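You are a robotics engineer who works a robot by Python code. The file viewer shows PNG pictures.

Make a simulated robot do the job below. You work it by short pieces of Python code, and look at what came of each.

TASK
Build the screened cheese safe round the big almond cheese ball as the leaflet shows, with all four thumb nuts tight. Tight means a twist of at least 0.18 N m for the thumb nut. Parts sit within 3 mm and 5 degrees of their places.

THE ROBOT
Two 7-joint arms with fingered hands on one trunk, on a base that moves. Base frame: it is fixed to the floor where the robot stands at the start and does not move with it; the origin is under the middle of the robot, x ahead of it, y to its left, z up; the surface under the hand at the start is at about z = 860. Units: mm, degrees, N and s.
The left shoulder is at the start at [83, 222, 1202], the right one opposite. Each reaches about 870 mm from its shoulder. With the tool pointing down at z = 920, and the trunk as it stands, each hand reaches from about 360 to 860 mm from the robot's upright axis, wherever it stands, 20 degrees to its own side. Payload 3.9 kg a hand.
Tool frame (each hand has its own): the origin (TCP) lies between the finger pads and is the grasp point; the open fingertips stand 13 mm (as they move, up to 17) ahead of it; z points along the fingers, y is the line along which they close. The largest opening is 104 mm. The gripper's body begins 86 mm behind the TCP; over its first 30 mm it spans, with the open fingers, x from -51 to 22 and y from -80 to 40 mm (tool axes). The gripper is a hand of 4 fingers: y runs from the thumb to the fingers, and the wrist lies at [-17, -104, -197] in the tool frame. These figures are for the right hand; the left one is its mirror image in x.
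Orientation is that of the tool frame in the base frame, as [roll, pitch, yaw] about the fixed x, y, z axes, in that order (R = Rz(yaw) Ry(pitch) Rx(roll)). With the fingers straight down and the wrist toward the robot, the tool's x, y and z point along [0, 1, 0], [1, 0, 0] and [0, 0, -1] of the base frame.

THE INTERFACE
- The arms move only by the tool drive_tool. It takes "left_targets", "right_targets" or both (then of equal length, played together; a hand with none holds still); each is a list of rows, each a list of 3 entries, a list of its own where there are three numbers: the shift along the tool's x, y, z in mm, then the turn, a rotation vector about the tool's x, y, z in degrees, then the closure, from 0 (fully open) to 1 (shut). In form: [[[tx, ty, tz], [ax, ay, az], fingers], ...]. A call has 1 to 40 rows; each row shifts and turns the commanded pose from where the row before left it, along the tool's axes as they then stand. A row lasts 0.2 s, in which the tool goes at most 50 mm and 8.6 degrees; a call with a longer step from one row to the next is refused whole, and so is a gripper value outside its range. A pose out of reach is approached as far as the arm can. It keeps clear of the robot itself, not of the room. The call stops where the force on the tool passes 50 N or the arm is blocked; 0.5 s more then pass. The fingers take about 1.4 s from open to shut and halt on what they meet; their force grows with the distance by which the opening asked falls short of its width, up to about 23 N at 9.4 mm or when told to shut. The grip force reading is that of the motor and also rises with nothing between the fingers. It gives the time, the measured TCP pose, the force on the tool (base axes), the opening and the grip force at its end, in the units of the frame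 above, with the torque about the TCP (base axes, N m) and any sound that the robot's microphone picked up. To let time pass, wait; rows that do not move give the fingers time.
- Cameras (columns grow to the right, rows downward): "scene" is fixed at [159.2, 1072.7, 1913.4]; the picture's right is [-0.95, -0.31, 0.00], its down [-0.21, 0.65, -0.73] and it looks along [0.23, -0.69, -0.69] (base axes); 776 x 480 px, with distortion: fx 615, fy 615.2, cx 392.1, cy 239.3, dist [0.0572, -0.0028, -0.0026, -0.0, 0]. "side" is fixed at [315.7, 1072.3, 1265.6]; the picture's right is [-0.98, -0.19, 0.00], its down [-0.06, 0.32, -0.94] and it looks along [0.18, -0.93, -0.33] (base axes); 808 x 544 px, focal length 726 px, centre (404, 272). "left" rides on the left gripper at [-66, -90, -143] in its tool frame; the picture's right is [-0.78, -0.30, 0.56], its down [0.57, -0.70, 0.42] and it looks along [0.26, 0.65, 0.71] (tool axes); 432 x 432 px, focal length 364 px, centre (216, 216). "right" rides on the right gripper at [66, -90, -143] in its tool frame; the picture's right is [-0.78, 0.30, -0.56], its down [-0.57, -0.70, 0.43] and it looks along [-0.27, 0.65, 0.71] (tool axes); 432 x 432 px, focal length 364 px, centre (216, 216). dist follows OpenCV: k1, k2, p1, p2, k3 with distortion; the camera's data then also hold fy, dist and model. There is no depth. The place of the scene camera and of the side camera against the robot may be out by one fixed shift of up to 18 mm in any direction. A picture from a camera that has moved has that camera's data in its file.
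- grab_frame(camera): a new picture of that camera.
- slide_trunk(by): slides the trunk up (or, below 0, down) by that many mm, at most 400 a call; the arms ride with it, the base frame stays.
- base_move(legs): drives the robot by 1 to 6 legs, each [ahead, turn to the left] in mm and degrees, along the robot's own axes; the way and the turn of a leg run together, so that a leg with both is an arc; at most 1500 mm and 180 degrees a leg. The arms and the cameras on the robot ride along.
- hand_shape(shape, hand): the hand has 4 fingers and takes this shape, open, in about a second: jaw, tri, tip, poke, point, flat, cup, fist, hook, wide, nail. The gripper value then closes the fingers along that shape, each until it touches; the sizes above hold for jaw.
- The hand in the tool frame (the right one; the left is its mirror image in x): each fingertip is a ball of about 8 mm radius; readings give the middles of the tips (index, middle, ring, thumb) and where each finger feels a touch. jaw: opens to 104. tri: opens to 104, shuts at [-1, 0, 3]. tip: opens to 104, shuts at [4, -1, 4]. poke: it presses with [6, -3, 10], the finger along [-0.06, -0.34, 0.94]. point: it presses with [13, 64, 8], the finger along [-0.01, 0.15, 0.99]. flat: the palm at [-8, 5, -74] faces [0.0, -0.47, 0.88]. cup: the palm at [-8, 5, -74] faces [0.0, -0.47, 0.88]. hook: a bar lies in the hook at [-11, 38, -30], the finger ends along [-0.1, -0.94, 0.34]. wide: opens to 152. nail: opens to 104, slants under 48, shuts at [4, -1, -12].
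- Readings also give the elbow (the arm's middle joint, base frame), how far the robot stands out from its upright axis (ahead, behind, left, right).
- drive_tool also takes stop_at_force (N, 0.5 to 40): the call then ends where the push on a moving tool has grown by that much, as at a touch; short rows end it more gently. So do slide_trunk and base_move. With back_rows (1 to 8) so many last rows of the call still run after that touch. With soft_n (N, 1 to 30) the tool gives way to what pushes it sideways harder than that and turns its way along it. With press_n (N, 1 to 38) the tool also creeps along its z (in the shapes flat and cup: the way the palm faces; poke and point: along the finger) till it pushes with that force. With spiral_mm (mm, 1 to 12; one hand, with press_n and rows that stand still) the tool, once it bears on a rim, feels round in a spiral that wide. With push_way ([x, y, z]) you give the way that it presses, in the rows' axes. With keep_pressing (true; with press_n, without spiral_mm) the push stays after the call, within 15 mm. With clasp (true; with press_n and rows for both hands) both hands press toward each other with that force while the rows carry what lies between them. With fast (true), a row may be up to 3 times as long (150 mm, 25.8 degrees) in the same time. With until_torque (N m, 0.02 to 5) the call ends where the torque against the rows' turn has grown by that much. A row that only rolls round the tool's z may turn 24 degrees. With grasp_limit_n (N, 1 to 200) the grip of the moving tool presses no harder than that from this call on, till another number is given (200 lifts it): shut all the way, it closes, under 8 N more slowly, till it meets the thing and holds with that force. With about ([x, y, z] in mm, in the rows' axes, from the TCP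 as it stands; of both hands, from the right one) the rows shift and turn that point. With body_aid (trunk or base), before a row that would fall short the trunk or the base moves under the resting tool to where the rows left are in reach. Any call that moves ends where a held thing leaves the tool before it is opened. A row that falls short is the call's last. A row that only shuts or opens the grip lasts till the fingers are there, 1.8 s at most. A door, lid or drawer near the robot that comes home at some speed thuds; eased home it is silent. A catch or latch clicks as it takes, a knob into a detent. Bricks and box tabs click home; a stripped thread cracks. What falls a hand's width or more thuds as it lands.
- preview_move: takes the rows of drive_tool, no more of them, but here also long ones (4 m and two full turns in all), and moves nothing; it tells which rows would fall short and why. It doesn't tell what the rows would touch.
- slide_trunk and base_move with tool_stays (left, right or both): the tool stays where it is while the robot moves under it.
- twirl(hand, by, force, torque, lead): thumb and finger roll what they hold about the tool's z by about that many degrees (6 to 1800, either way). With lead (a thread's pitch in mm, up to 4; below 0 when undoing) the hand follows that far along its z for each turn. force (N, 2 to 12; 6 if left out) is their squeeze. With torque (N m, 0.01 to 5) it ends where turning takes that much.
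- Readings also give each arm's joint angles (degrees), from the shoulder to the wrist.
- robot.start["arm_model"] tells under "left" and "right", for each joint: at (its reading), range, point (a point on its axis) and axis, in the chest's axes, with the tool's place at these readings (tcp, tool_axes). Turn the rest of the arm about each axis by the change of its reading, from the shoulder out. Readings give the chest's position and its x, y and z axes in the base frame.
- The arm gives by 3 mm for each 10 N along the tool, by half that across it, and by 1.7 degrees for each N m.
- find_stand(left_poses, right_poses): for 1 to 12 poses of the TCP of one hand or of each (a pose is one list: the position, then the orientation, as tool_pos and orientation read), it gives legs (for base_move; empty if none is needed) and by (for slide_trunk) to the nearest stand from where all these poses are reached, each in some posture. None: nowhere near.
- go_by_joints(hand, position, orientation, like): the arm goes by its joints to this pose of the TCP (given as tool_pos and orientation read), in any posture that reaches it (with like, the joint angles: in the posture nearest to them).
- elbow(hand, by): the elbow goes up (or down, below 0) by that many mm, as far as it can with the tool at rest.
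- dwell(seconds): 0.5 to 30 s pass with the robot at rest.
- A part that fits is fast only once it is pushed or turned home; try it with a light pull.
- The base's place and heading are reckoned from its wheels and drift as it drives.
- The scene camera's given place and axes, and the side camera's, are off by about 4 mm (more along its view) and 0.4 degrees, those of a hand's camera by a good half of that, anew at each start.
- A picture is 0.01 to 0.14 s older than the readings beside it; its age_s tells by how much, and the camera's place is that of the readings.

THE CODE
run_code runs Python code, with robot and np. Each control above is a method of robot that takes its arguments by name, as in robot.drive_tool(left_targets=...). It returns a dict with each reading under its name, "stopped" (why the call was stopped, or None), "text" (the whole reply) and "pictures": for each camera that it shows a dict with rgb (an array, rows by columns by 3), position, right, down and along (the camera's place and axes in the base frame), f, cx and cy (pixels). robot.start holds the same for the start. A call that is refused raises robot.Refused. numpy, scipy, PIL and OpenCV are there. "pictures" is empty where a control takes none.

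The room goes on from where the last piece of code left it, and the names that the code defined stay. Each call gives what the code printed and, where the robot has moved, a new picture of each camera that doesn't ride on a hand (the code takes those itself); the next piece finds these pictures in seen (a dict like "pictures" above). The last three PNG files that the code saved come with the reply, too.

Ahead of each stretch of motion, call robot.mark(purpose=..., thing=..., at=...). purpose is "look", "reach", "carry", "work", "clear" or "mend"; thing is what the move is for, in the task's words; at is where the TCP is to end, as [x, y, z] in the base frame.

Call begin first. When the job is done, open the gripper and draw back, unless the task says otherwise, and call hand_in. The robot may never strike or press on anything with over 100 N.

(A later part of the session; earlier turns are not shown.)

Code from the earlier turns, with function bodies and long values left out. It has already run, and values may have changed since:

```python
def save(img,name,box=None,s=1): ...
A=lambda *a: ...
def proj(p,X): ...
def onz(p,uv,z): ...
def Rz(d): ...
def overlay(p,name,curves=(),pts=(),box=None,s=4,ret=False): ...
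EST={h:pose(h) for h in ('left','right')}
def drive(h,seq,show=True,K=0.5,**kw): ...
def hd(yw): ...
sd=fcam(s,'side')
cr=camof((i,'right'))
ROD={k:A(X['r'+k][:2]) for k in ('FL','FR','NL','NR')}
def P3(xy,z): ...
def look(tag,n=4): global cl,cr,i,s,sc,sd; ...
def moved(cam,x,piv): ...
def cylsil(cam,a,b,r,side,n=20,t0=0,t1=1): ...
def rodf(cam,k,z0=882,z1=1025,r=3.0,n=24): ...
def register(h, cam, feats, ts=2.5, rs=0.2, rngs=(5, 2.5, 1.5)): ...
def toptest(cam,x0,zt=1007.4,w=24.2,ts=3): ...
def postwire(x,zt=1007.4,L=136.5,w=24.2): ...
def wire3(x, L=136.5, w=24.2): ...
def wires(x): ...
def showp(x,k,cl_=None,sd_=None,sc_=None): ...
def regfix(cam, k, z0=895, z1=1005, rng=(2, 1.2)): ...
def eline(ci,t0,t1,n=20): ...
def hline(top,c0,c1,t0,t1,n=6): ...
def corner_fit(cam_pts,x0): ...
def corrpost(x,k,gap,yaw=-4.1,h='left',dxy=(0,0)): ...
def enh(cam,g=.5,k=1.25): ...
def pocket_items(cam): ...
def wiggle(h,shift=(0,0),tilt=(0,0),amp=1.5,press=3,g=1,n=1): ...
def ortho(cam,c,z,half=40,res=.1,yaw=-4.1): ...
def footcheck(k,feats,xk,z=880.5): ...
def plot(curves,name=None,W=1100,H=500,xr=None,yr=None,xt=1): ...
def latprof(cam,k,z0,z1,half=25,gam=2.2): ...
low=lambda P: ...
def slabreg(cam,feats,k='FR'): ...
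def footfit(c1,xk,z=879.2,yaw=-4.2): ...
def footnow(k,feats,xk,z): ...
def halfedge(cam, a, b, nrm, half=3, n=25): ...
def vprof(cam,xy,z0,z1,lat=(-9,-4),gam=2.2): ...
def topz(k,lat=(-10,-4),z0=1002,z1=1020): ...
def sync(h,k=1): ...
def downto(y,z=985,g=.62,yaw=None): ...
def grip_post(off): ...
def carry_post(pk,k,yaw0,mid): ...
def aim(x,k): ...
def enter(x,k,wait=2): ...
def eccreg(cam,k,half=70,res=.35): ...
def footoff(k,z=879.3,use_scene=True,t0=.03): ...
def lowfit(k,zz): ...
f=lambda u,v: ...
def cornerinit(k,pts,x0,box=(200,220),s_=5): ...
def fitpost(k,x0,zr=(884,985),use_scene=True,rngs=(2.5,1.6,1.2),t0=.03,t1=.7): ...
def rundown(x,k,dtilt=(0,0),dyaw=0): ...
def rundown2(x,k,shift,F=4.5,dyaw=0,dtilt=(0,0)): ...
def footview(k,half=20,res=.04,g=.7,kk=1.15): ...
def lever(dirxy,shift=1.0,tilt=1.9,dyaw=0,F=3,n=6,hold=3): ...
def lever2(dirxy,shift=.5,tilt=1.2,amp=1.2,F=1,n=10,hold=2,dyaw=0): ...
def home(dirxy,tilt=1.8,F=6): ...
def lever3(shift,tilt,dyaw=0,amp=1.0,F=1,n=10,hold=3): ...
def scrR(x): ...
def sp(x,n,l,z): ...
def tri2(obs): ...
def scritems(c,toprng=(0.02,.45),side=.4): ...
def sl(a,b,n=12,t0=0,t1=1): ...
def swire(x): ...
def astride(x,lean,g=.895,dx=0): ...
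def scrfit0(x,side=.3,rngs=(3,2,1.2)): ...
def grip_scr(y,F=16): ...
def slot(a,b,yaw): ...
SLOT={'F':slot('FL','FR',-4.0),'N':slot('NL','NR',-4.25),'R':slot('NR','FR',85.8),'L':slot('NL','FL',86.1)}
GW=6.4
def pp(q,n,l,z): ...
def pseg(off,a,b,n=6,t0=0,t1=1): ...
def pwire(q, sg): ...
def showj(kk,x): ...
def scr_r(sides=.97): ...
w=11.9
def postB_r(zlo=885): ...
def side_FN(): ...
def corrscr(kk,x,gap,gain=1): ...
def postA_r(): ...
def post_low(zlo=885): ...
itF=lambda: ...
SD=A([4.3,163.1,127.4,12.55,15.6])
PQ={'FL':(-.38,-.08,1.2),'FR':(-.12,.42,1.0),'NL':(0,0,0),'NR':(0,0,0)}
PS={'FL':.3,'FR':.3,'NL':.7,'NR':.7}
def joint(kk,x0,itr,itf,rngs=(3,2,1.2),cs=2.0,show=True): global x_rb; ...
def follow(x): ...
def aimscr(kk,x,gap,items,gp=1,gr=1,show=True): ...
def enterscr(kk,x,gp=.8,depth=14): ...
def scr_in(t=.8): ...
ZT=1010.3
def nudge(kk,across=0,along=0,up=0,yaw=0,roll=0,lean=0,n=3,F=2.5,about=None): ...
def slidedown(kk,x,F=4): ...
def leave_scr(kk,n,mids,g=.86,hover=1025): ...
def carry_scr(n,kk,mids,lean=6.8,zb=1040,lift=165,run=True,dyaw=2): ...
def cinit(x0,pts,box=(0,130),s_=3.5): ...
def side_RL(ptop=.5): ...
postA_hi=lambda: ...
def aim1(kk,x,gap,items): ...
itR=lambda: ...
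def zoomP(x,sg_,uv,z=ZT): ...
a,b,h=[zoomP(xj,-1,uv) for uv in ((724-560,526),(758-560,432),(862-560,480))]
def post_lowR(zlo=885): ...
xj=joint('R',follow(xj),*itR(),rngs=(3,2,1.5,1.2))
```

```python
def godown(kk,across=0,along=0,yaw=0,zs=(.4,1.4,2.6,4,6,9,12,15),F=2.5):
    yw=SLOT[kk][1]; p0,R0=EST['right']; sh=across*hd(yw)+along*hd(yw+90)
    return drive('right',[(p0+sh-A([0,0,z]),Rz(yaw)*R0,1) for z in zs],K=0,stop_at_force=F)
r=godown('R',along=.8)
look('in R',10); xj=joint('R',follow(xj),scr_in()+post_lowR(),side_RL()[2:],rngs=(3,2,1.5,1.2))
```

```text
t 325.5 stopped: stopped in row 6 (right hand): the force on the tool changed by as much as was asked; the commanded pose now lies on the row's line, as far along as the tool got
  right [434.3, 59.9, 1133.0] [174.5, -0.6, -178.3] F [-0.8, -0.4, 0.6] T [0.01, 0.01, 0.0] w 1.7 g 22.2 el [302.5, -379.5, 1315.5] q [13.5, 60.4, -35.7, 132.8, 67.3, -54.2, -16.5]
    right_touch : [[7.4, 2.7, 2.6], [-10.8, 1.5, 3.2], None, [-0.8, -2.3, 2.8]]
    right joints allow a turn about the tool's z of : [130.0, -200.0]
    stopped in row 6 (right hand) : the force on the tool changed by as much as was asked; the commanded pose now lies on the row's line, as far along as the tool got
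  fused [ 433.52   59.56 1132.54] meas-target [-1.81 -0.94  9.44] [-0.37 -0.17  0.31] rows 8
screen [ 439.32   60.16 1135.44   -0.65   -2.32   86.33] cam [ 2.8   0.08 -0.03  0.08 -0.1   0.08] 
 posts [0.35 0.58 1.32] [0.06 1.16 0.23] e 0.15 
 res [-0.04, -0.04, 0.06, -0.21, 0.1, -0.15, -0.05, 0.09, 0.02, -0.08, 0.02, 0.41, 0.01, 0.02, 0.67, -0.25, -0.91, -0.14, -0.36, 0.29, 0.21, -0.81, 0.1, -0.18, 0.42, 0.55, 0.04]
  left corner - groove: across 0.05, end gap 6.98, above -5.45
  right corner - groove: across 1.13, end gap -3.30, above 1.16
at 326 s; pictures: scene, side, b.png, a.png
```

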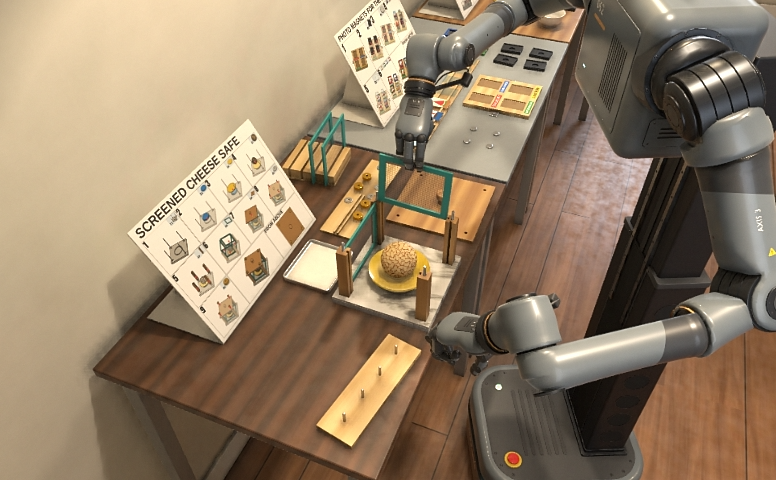

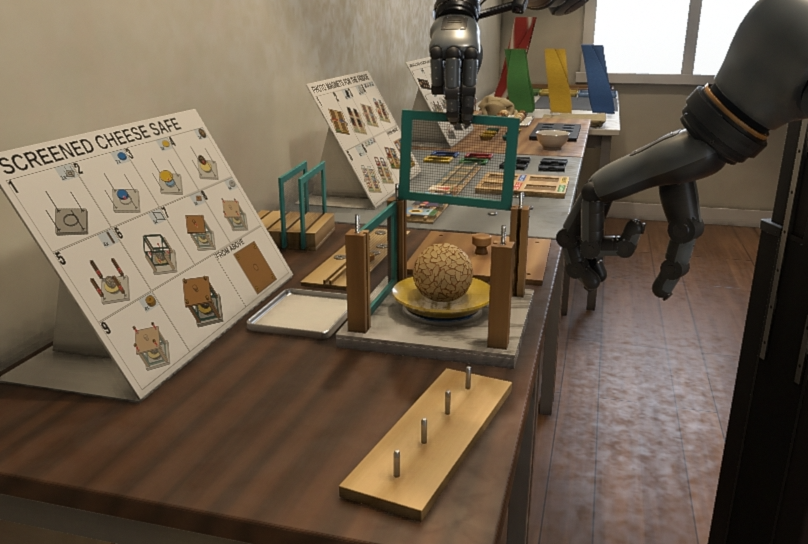

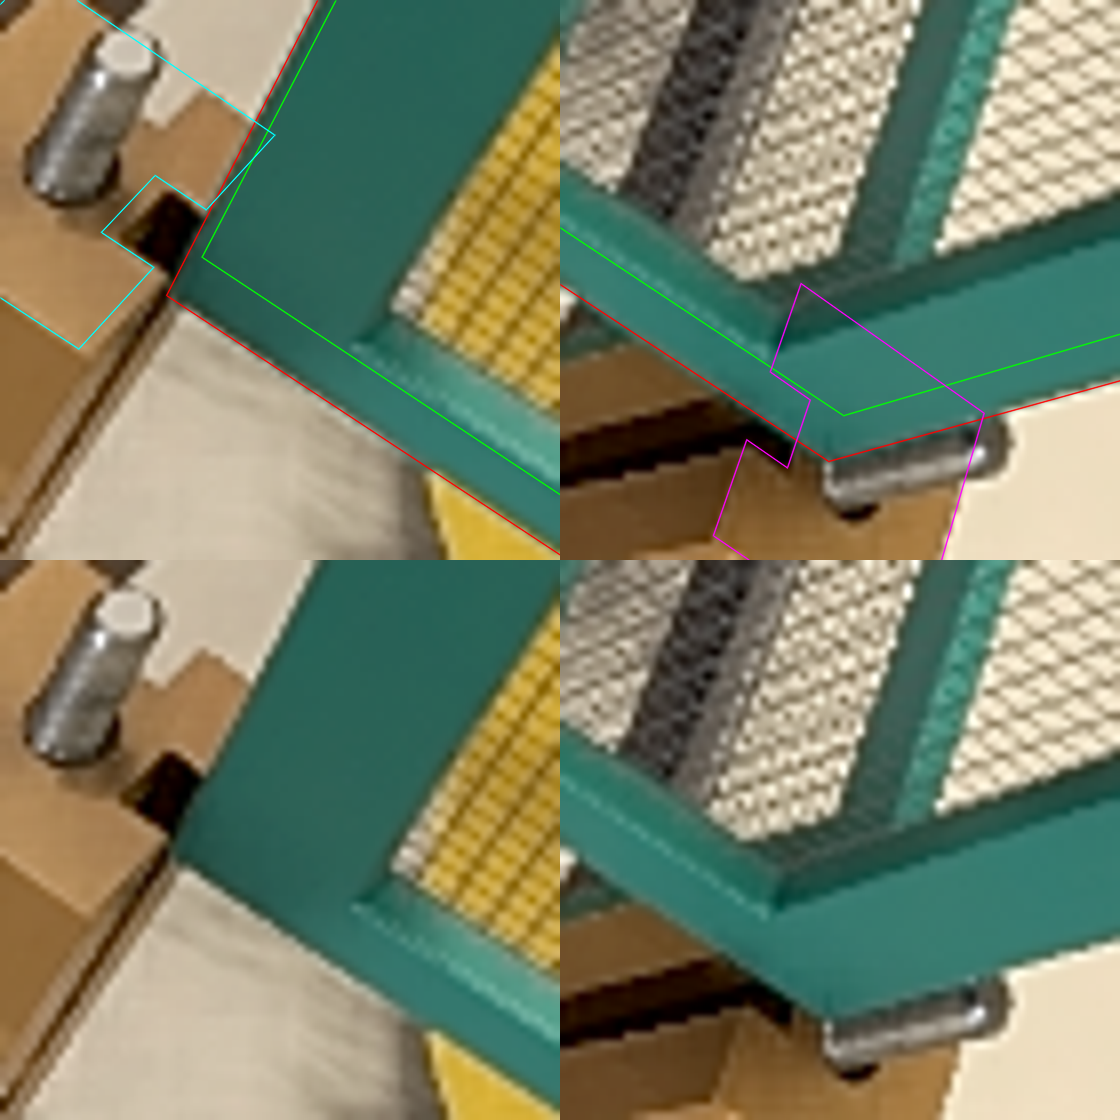

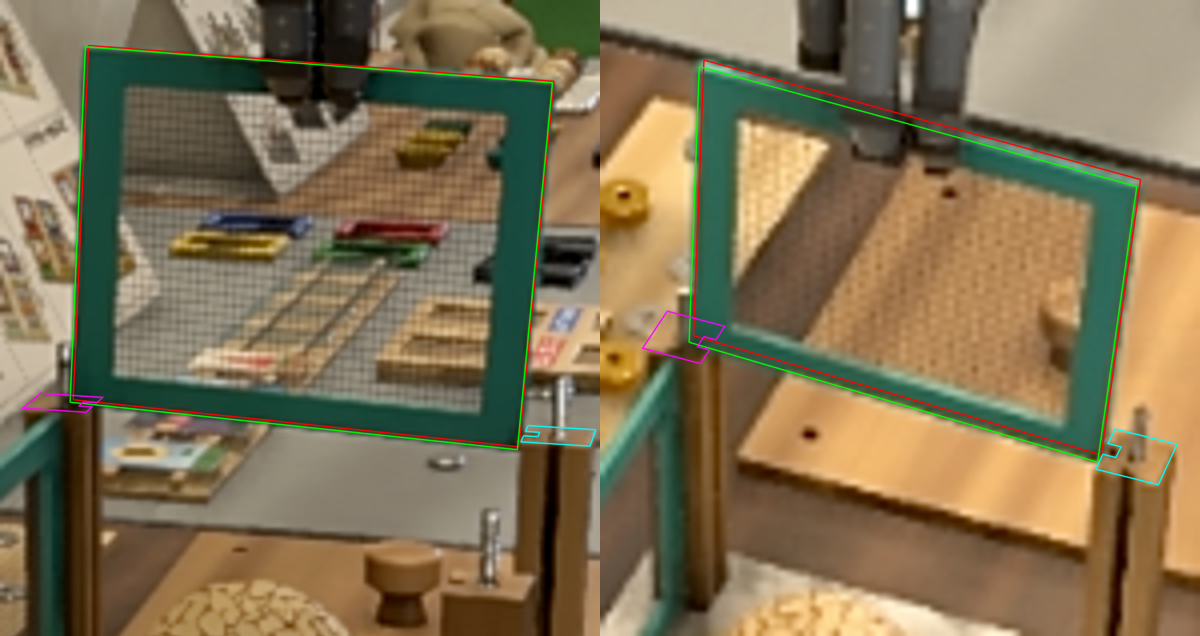

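```python
SD[2]=128.3
r=nudge('R',across=-.6,along=4.6,up=.6,yaw=-.4)
look('nudge R',10); xj=joint('R',follow(xj),scr_in(.88)+post_lowR(),side_RL()[2:],rngs=(4,3,2,1.5,1.2))
```

```text
t 326.8 stopped: None
  right [429.6, 59.4, 1133.8] [174.4, -0.6, -178.6] F [-0.8, -0.3, 0.9] T [-0.01, -0.04, 0.0] w 1.7 g 21.3 el [299.5, -382.2, 1317.9] q [12.8, 60.6, -35.6, 133.6, 66.5, -53.9, -15.7]
    right_touch : [[8.8, 3.4, 3.2], [-11.2, 2.6, 1.9], None, [-0.6, -1.7, 2.9]]
    right joints allow a turn about the tool's z of : [130.0, -200.0]
  fused [ 429.49   59.95 1133.74] meas-target [0.59 0.65 0.59] [ 0.15 -0.01  0.07] rows 4
screen [ 435.34   60.62 1136.75   -0.67   -1.58   86.17] cam [ 2.74  0.22  0.11 -0.08 -0.12  0.09] 
 posts [1.01 0.55 0.81] [-0.5   1.23 -0.22] e 0.11 
 res [-0.05, 0.01, 0.2, -0.14, 0.01, -0.19, -0.07, 0.05, -0.03, -0.03, -0.02, 0.23, -0.25, -0.03, 0.91, -0.07, -0.32, -0.03, -0.13, 0.02, -0.0, -1.0, 0.2, -0.04, 0.12, 0.48, 0.14]
  left corner - groove: across 0.52, end gap 0.64, above -4.03
  right corner - groove: across 1.03, end gap 1.74, above 0.45
at 327 s; pictures: scene, side, b.png, a.png
```

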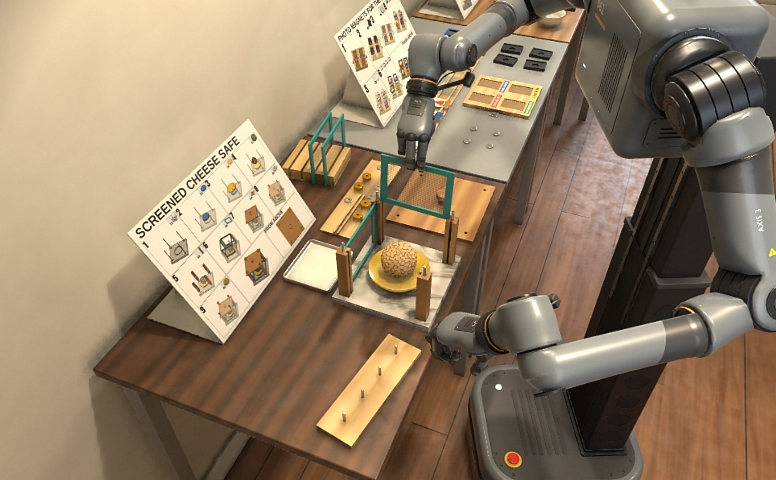

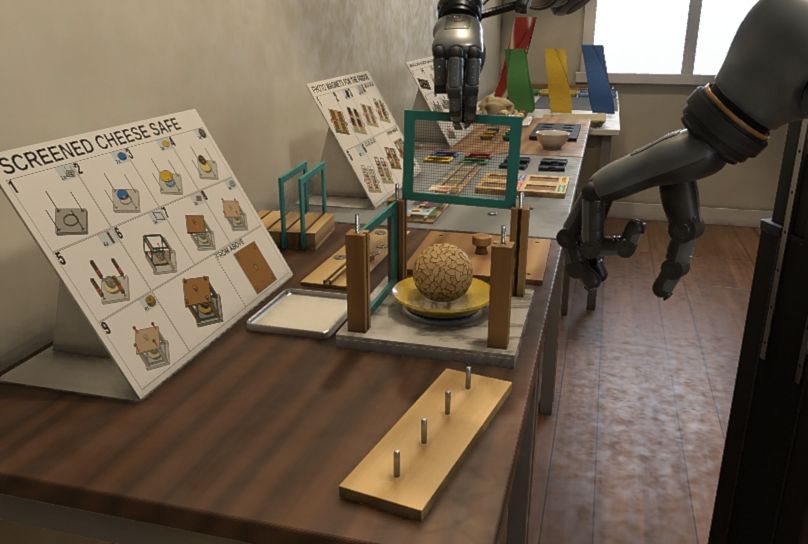

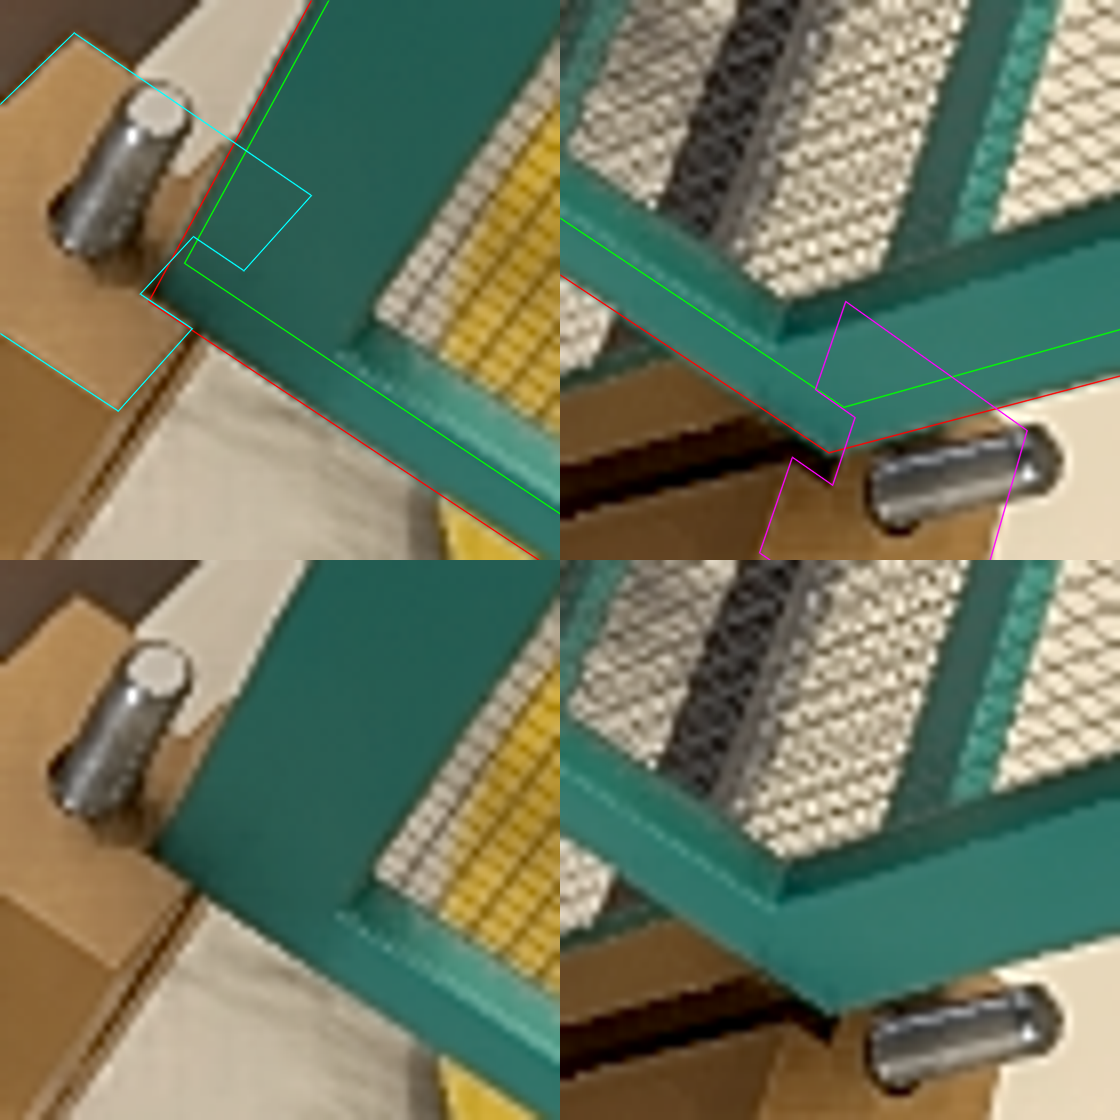

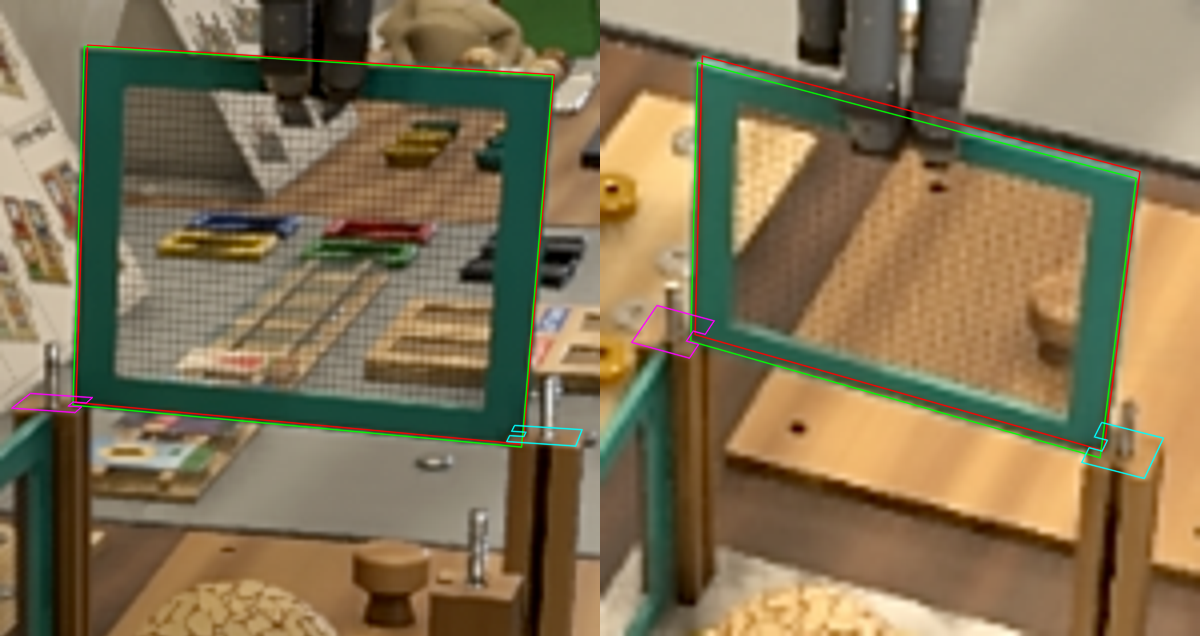

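```python
r=nudge('R',across=-.4,along=0,up=-.3,yaw=-.55,lean=.4,roll=.3,n=2)
look('nudge R',10); xj=joint('R',follow(xj),scr_in(.88)+post_lowR(),side_RL()[2:],rngs=(4,3,2,1.5,1.2))
```

```text
t 327.5 stopped: None
  right [429.2, 61.1, 1133.0] [174.6, -1.0, -179.1] F [-0.1, 0.1, 0.7] T [0.03, -0.02, 0.01] w 1.7 g 22.0 el [301.0, -381.6, 1316.6] q [12.8, 60.4, -35.7, 133.4, 66.3, -54.0, -15.1]
    right_touch : [[7.8, 2.9, 2.6], [-10.9, 2.3, 2.8], None, [-1.3, -1.5, 2.9]]
    right joints allow a turn about the tool's z of : [130.0, -200.0]
  fused [ 428.57   60.47 1132.82] meas-target [-0.29  1.57 -0.02] [0.31 0.05 0.12] rows 3
screen [ 434.61   60.88 1136.07   -0.54   -2.09   86.11] cam [ 3.01 -0.02  0.26 -0.08 -0.07  0.2 ] 
 posts [0.99 0.55 0.88] [-0.21  1.16  0.19] e 0.13 
 res [0.02, -0.03, 0.14, -0.25, 0.07, -0.18, -0.04, 0.04, -0.03, -0.4, 0.08, 0.0, -0.12, 0.04, 0.61, -0.03, -0.26, -0.06, -0.13, 0.01, 0.06, -0.96, 0.19, -0.07, 0.27, 0.52, 0.24]
  left corner - groove: across 0.52, end gap 1.11, above -5.42
  right corner - groove: across 0.96, end gap 1.63, above 0.53
at 328 s; pictures: scene, side, b.png, a.png
```

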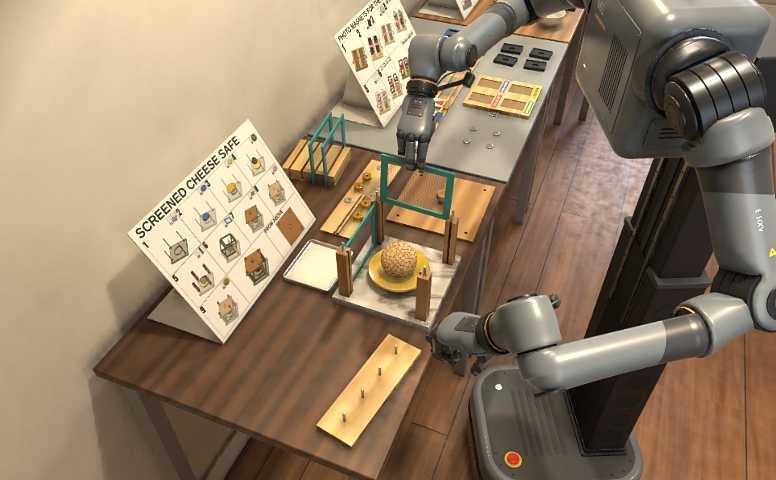

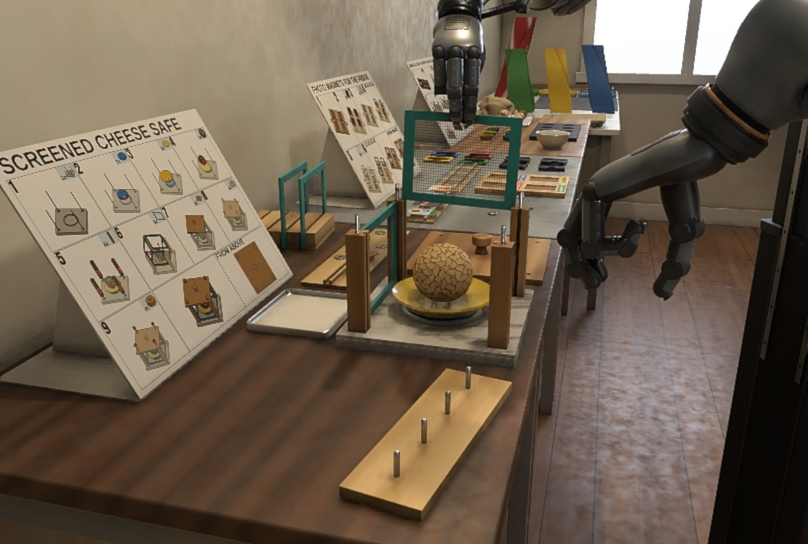

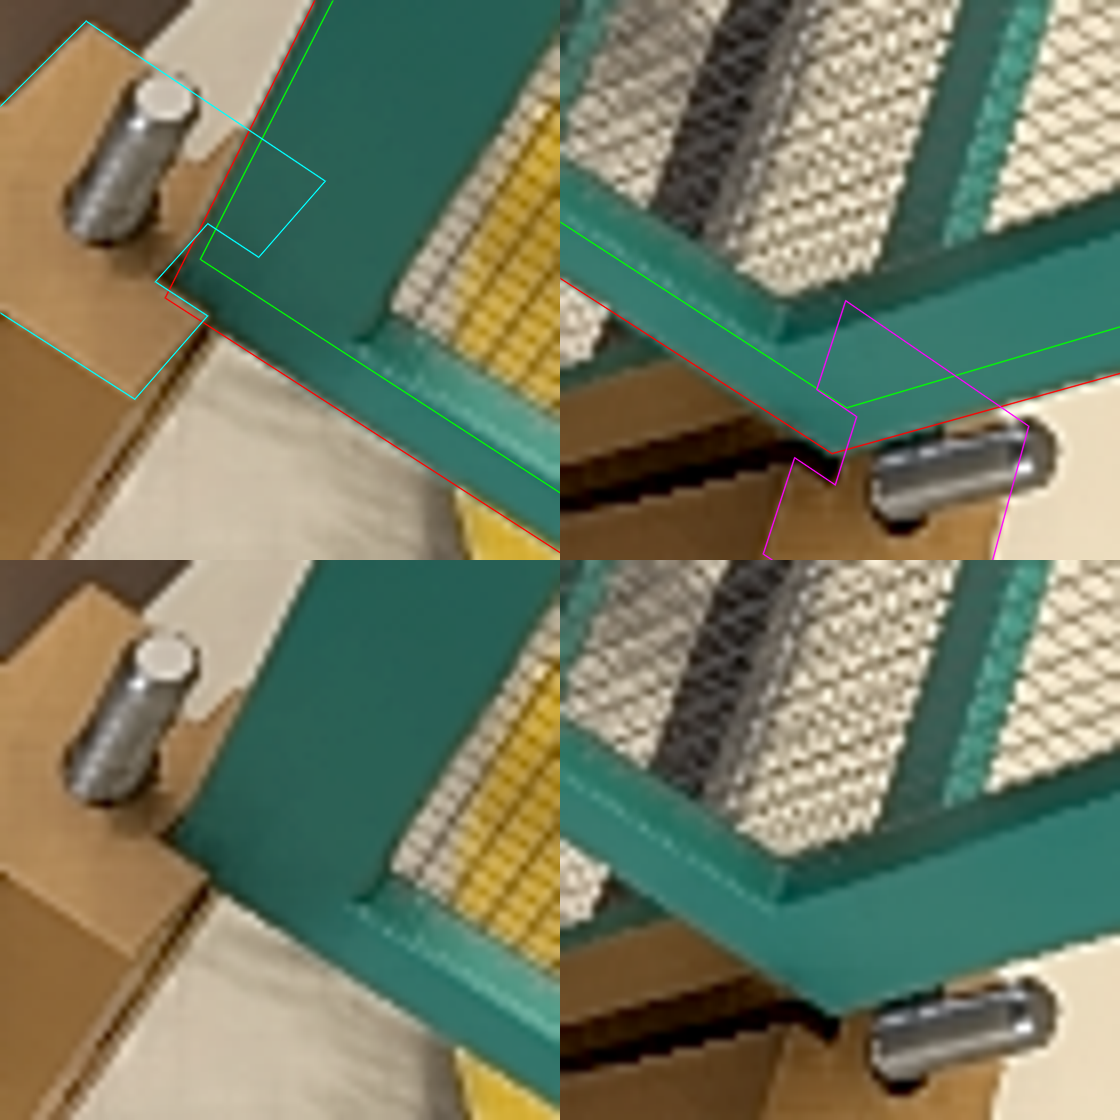

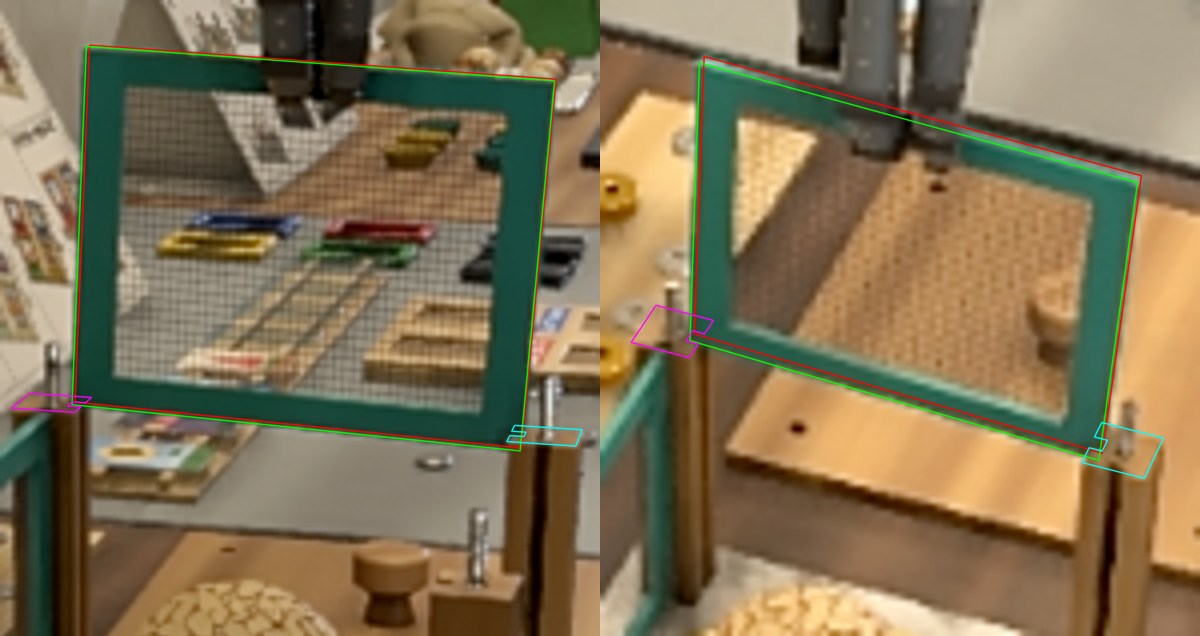

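```python
r=nudge('R',up=1.8,n=1)
look('nudge R',10); xj=joint('R',follow(xj),scr_in(.88)+post_lowR(),side_RL()[2:],rngs=(4,3,2,1.5,1.2))
```

```text
t 328.1 stopped: None
  right [430.2, 60.0, 1134.0] [174.7, -1.0, -179.0] F [-0.3, -0.1, -0.1] T [-0.01, -0.07, -0.05] w 1.7 g 22.3 el [302.5, -379.6, 1318.7] q [12.9, 60.6, -35.5, 133.6, 66.4, -54.2, -14.9]
    right_touch : [[8.2, 3.2, 2.5], [-11.3, 2.1, 2.6], None, [-1.1, -1.9, 3.2]]
    right joints allow a turn about the tool's z of : [130.0, -200.0]
  fused [ 429.21   59.78 1133.85] meas-target [ 0.35  0.88 -0.79] [0.31 0.11 0.16] rows 2
screen [ 435.27   60.46 1137.57   -0.55   -1.14   85.83] cam [ 2.95  0.29  0.82 -0.03 -0.16  0.06] 
 posts [0.73 0.6  1.01] [-0.43  1.18  0.06] e 0.11 
 res [0.01, 0.01, 0.11, -0.21, 0.05, -0.21, -0.06, 0.09, -0.24, 0.19, 0.03, 0.11, -0.17, 0.24, 0.8, -0.08, -0.15, -0.04, -0.09, 0.18, -0.02, -1.04, 0.17, -0.06, -0.05, 0.99, 0.05]
  left corner - groove: across 0.48, end gap -0.10, above -2.62
  right corner - groove: across 0.17, end gap 2.81, above 0.62
at 328 s; pictures: scene, side, b.png, a.png
```

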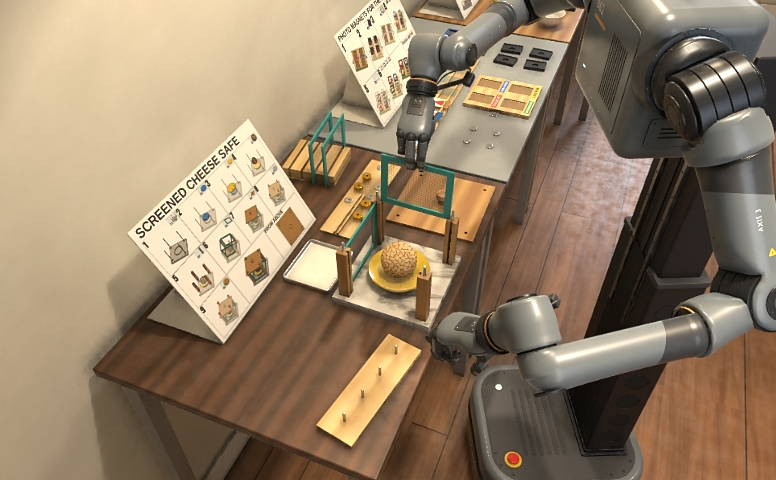

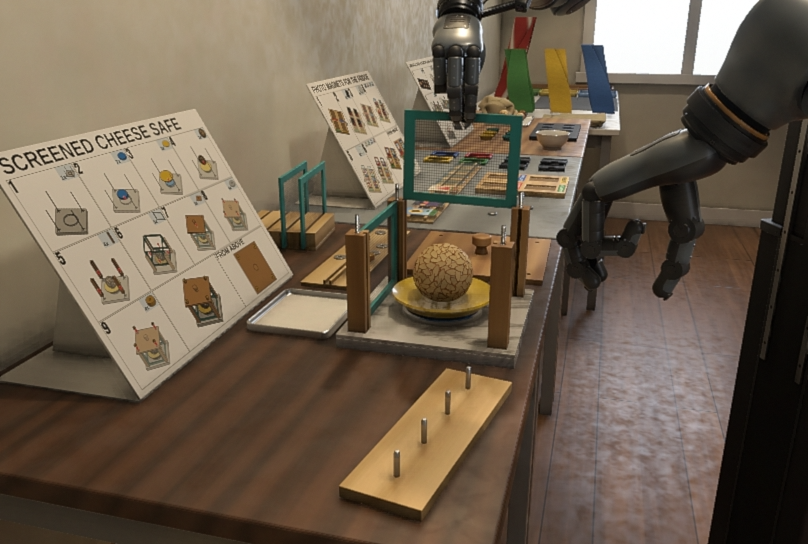

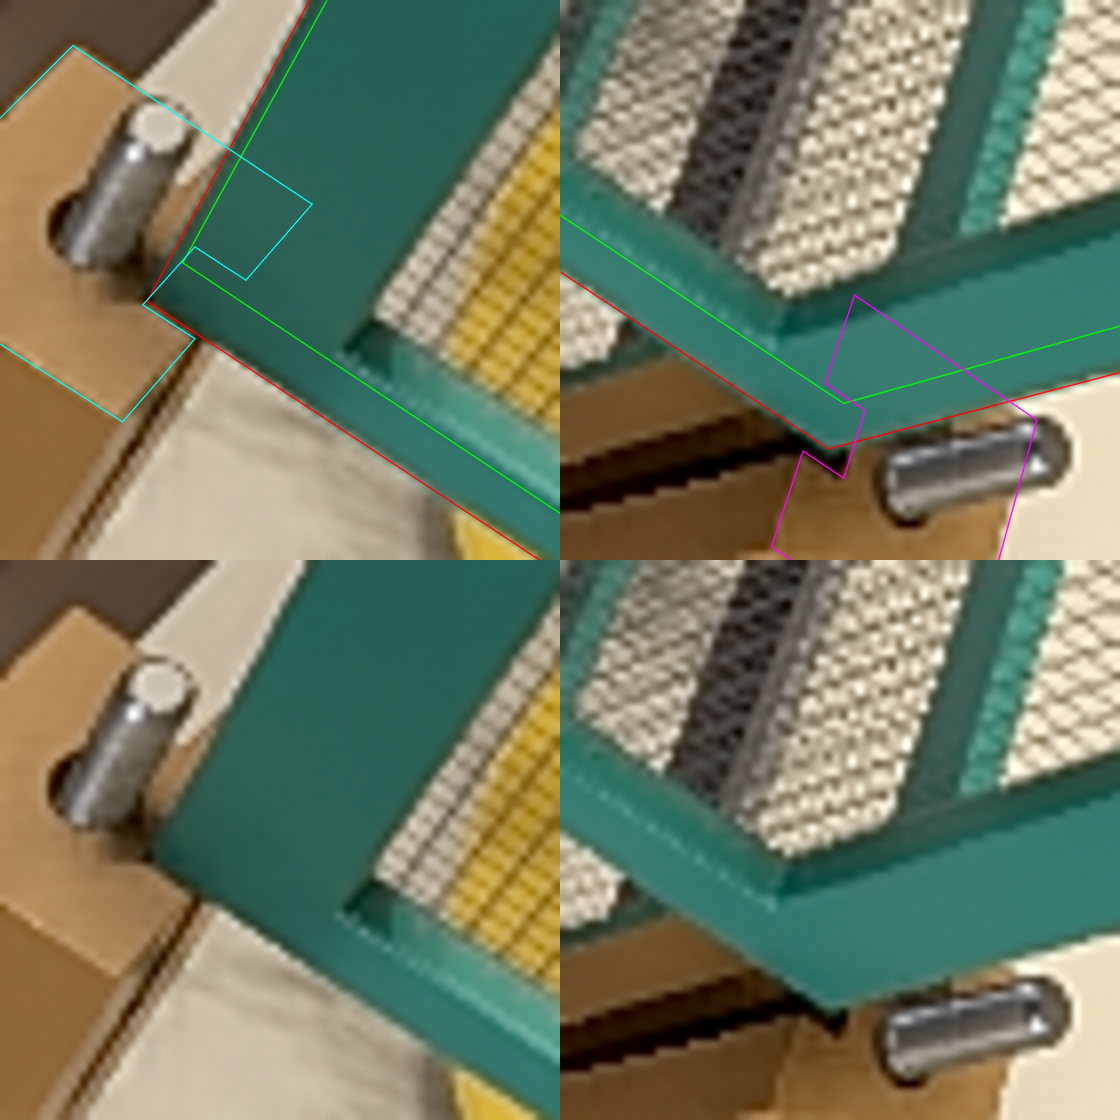

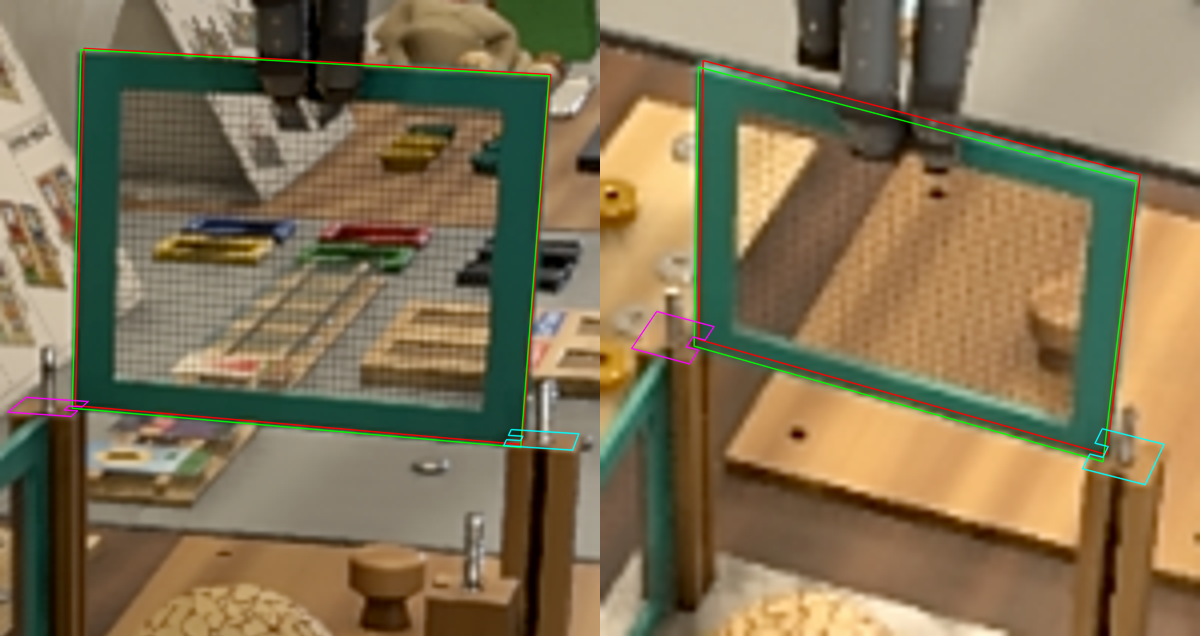

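```python
r=godown('R',yaw=-.15,zs=(.8,1.8,3,4.5,7,10))
look('in R',10); xj=joint('R',follow(xj),scr_in(.8)+post_lowR(),side_RL()[2:],rngs=(4,3,2,1.5,1.2))
def showseat(kk):
    xs=np.r_[SLOT[kk][0][:2],1007.3,0,0,SLOT[kk][1],SD]
    overlay(enh(sd,.7,1.15),'a.png',swire(xs)[:2],box=(330,170,550,360),s=4.5); save(enh(cr,.7,1.15)['rgb'],'b.png',s=2.2)
if not r['stopped'] and max(q[2] for q in joint.d)<-5:
    r=slidedown('R',xj); showseat('R')
```

```text
t 329.8 stopped: None
  right [430.8, 58.8, 1124.7] [174.6, -1.0, -179.0] F [0.3, 0.0, 0.2] T [0.03, -0.03, -0.02] w 2.4 g 21.6 el [299.2, -380.3, 1314.0] q [12.5, 60.1, -36.3, 132.6, 65.9, -53.4, -15.8]
    right_touch : [[8.2, 4.0, 1.3], [-10.7, 2.3, 2.9], None, [-1.1, -2.8, 3.8]]
    right joints allow a turn about the tool's z of : [130.0, -200.0]
  fused [ 430.3    59.35 1125.18] meas-target [1.44 0.45 0.54] [0.39 0.04 0.31] rows 6
screen [ 436.56   60.71 1128.85   -0.39   -0.84   86.  ] cam [ 3.07  1.    0.66 -0.42 -0.09  0.05] 
 posts [0.79 0.58 1.2 ] [-0.46  1.24 -0.23] e 0.12 
 res [-0.04, 0.03, 0.16, -0.16, -0.01, -0.24, -0.04, 0.07, -0.06, 0.08, -0.13, 0.24, -0.02, -0.12, 0.72, -0.07, -0.12, -0.06, -0.03, 0.05, 0.03, -1.04, 0.16, 0.03, -0.43, 0.02, 0.16]
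  left corner - groove: across 0.22, end gap 0.43, above -10.93
  right corner - groove: across 0.32, end gap 2.16, above -8.53
shift [ 2.8  0.4 -0. ] H 121.34971541784284
t 336.0 stopped: stopped in row 28 (right hand): the force on the tool changed by as much as was asked; the commanded pose now lies on the row's line, as far along as the tool got
  right [433.4, 61.0, 1005.6] [175.0, -2.0, -179.6] F [0.8, -0.2, 0.5] T [-0.05, 0.02, 0.02] w 2.5 g 22.4 el [282.1, -354.7, 1272.9] q [10.6, 51.4, -46.2, 116.4, 60.6, -44.4, -25.7]
    right_touch : [[8.1, 3.2, 1.9], [-10.4, 1.0, 3.1], None, [-0.2, -3.0, 2.3]]
    right joints allow a turn about the tool's z of : [110.0, -240.0]
    stopped in row 28 (right hand) : the force on the tool changed by as much as was asked; the commanded pose now lies on the row's line, as far along as the tool got
  fused [ 432.15   60.87 1005.7 ] meas-target [0.49 1.57 9.41] [ 0.27  0.18 -0.24] rows 31
above seat 1.8737861810727736
at 336 s; pictures: scene, side, a.png, b.png
```

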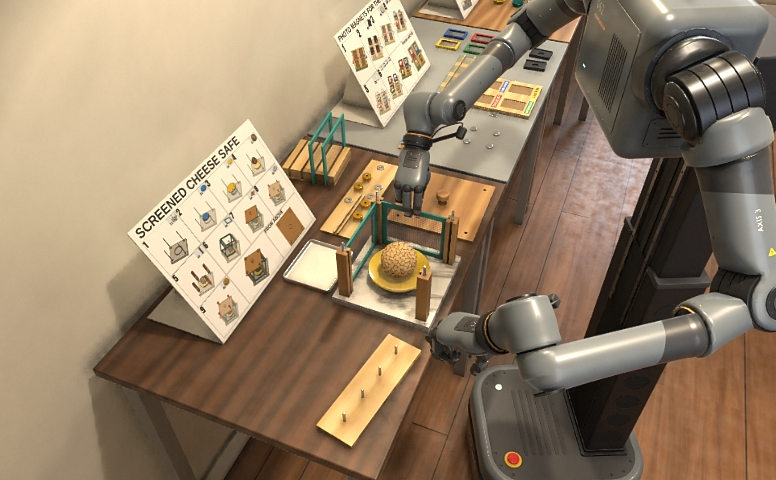

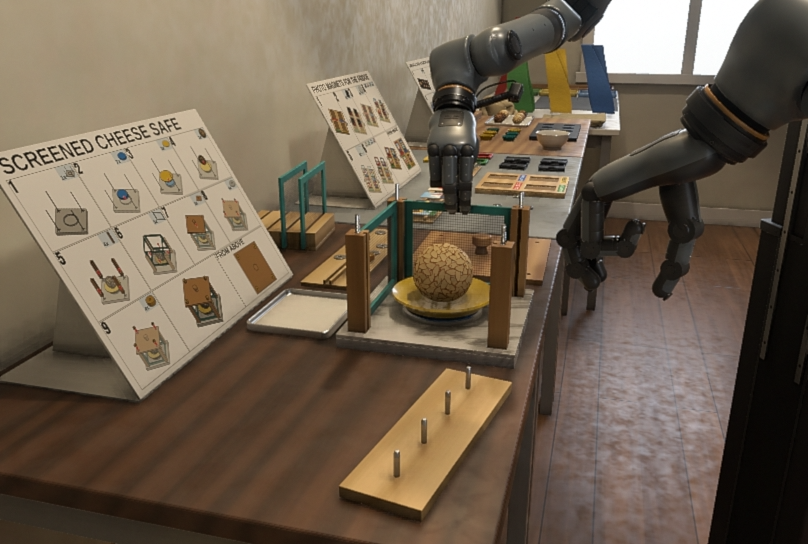

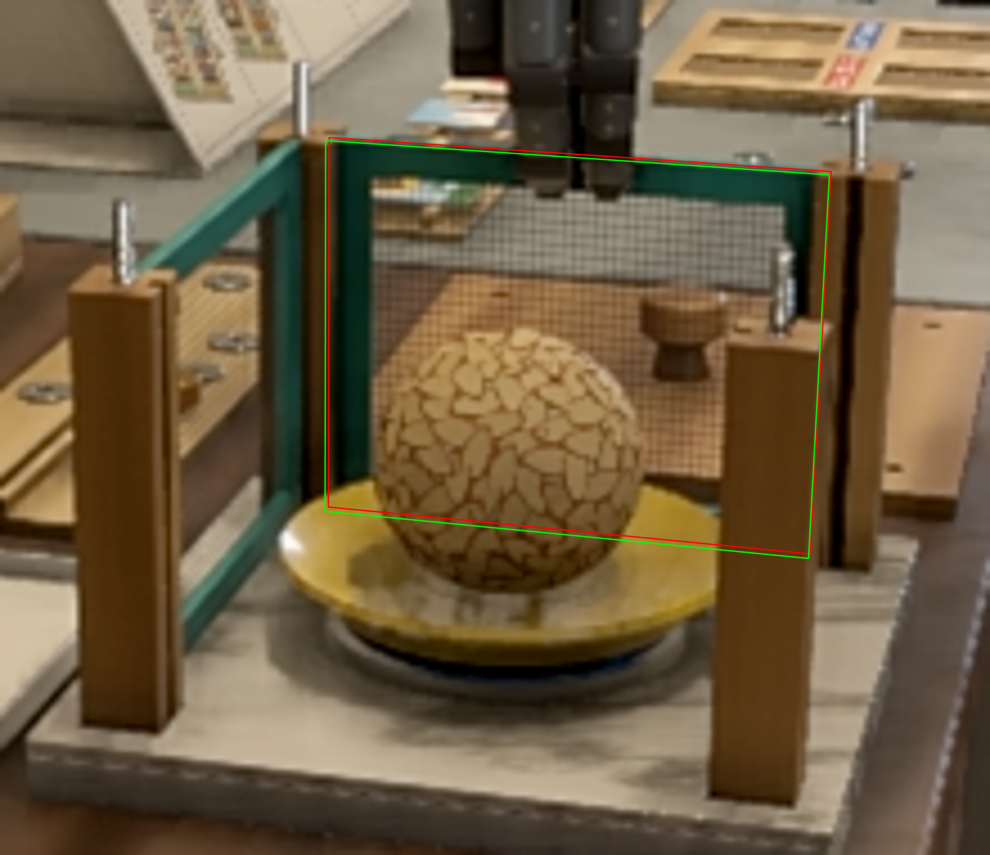

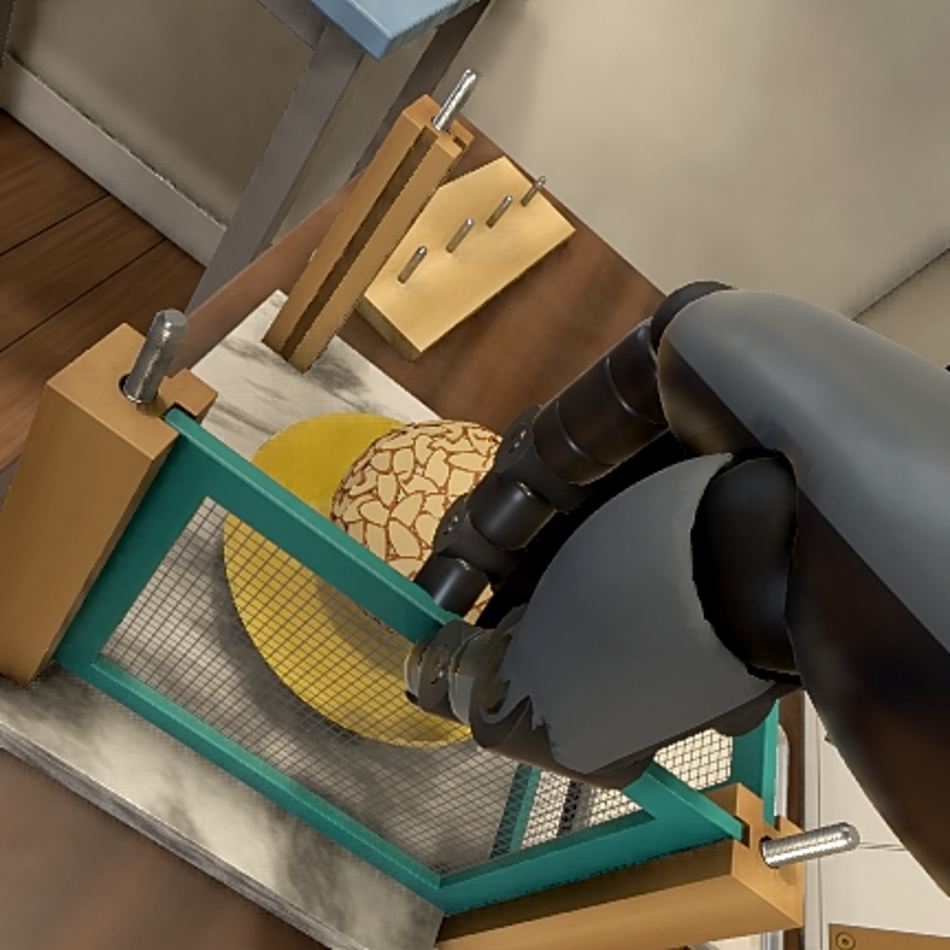

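```python
def seatfit(kk,x,cam=None):
    itr=[sl((1,1,0,0,0),(1,-1,0,0,0),12,.04,.33),sl((-1,1,0,1,1),(-1,-1,0,1,1),12,.03,.35),sl((-1,1,0,1,1),(-1,1,1,1,-1),10,.03,.8),sl((1,-1,0,1,1),(1,-1,1,1,-1),10,.1,.9),sl((-1,1,1,0,0),(-1,-1,1,0,0),30,.08,.9),sl((1,1,1,1,-1),(1,-1,1,1,-1),16,.05,.9),sl((1,1,0,0,0),(1,-1,0,0,0),5,.86,.95),
         pseg(17,(w,w,ZT),(w,5,ZT),5,.15,.9),pseg(17,(w,w,ZT),(-w,w,ZT),8,.1,.9),pseg(17,(-w,-w,ZT),(-w,w,ZT),8,.1,.9),pseg(17,(-w,-w,ZT),(-w,-w,885),10,.05,.95),pseg(17,(-w,w,ZT),(-w,w,885),10,.05,.4),
         pseg(20,(-w,w,ZT),(-w,-w,ZT),8,.1,.9),pseg(20,(-w,-w,ZT),(0,-w,ZT),6,.1,.7),pseg(20,(-w,w,ZT),(-w,w,885),10,.05,.9),pseg(20,(w,w,ZT),(4,w,ZT),4,.1,.9)]
    y=joint(kk,x,itr,[],rngs=(4,3,2,1.2),show=False)
    overlay(enh(joint.cam,.7,1.15),'b.png',swire(y)+[pwire(y[17:20],1),pwire(y[20:23],-1)],box=(0,130,400,432),s=3); return y
y=seatfit('R',np.r_[SLOT['R'][0][:2],1008,0,0,85.8,SD,2.8,.3,.3,0,0,0,xj[17:23]])
print('top',y[2],'bottom',y[2]-y[8])
for nm,P in (('R',SLOT['R'][0]+hd(-4.1)*50),('R',SLOT['R'][0]-hd(-4.1)*50)):
    z,pr_=vprof(sd,P+hd(85.9)*2.3,988,1014,lat=(-6,6)); g_=np.linalg.norm(np.gradient(pr_,axis=0),axis=1); print(nm,[round(z[j],1) for j in range(1,len(z)-1) if g_[j]>g_[j-1] and g_[j]>g_[j+1] and g_[j]>.3*g_.max()])
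```

```text
screen [ 438.68   60.98 1009.57    0.49    0.14   85.98] cam [ 3.38 -0.06  0.93 -0.62  0.32  0.21] 
 posts [0.84 0.61 0.36] [-0.47  0.71 -1.32] e 0.1 
 res [0.07, -0.04, -0.0, -0.04, -0.05, 0.24, -0.04, 0.13, 0.04, 0.02, -0.02, -0.22, 0.13, 0.26, 0.12, 0.78]
  left corner - groove: across -1.24, end gap 0.28, above -128.83
  right corner - groove: across -0.87, end gap 2.28, above -129.22
top 1009.5698170958246 bottom 881.2698170958247
R [np.float64(989.7), np.float64(992.3), np.float64(992.5), np.float64(995.9), np.float64(996.5), np.float64(1008.0), np.float64(1008.3), np.float64(1008.6), np.float64(1009.9)]
R [np.float64(988.7), np.float64(990.5), np.float64(995.4), np.float64(1008.4), np.float64(1010.6), np.float64(1010.9), np.float64(1012.5), np.float64(1012.7), np.float64(1012.9)]
at 336 s; pictures: b.png
```

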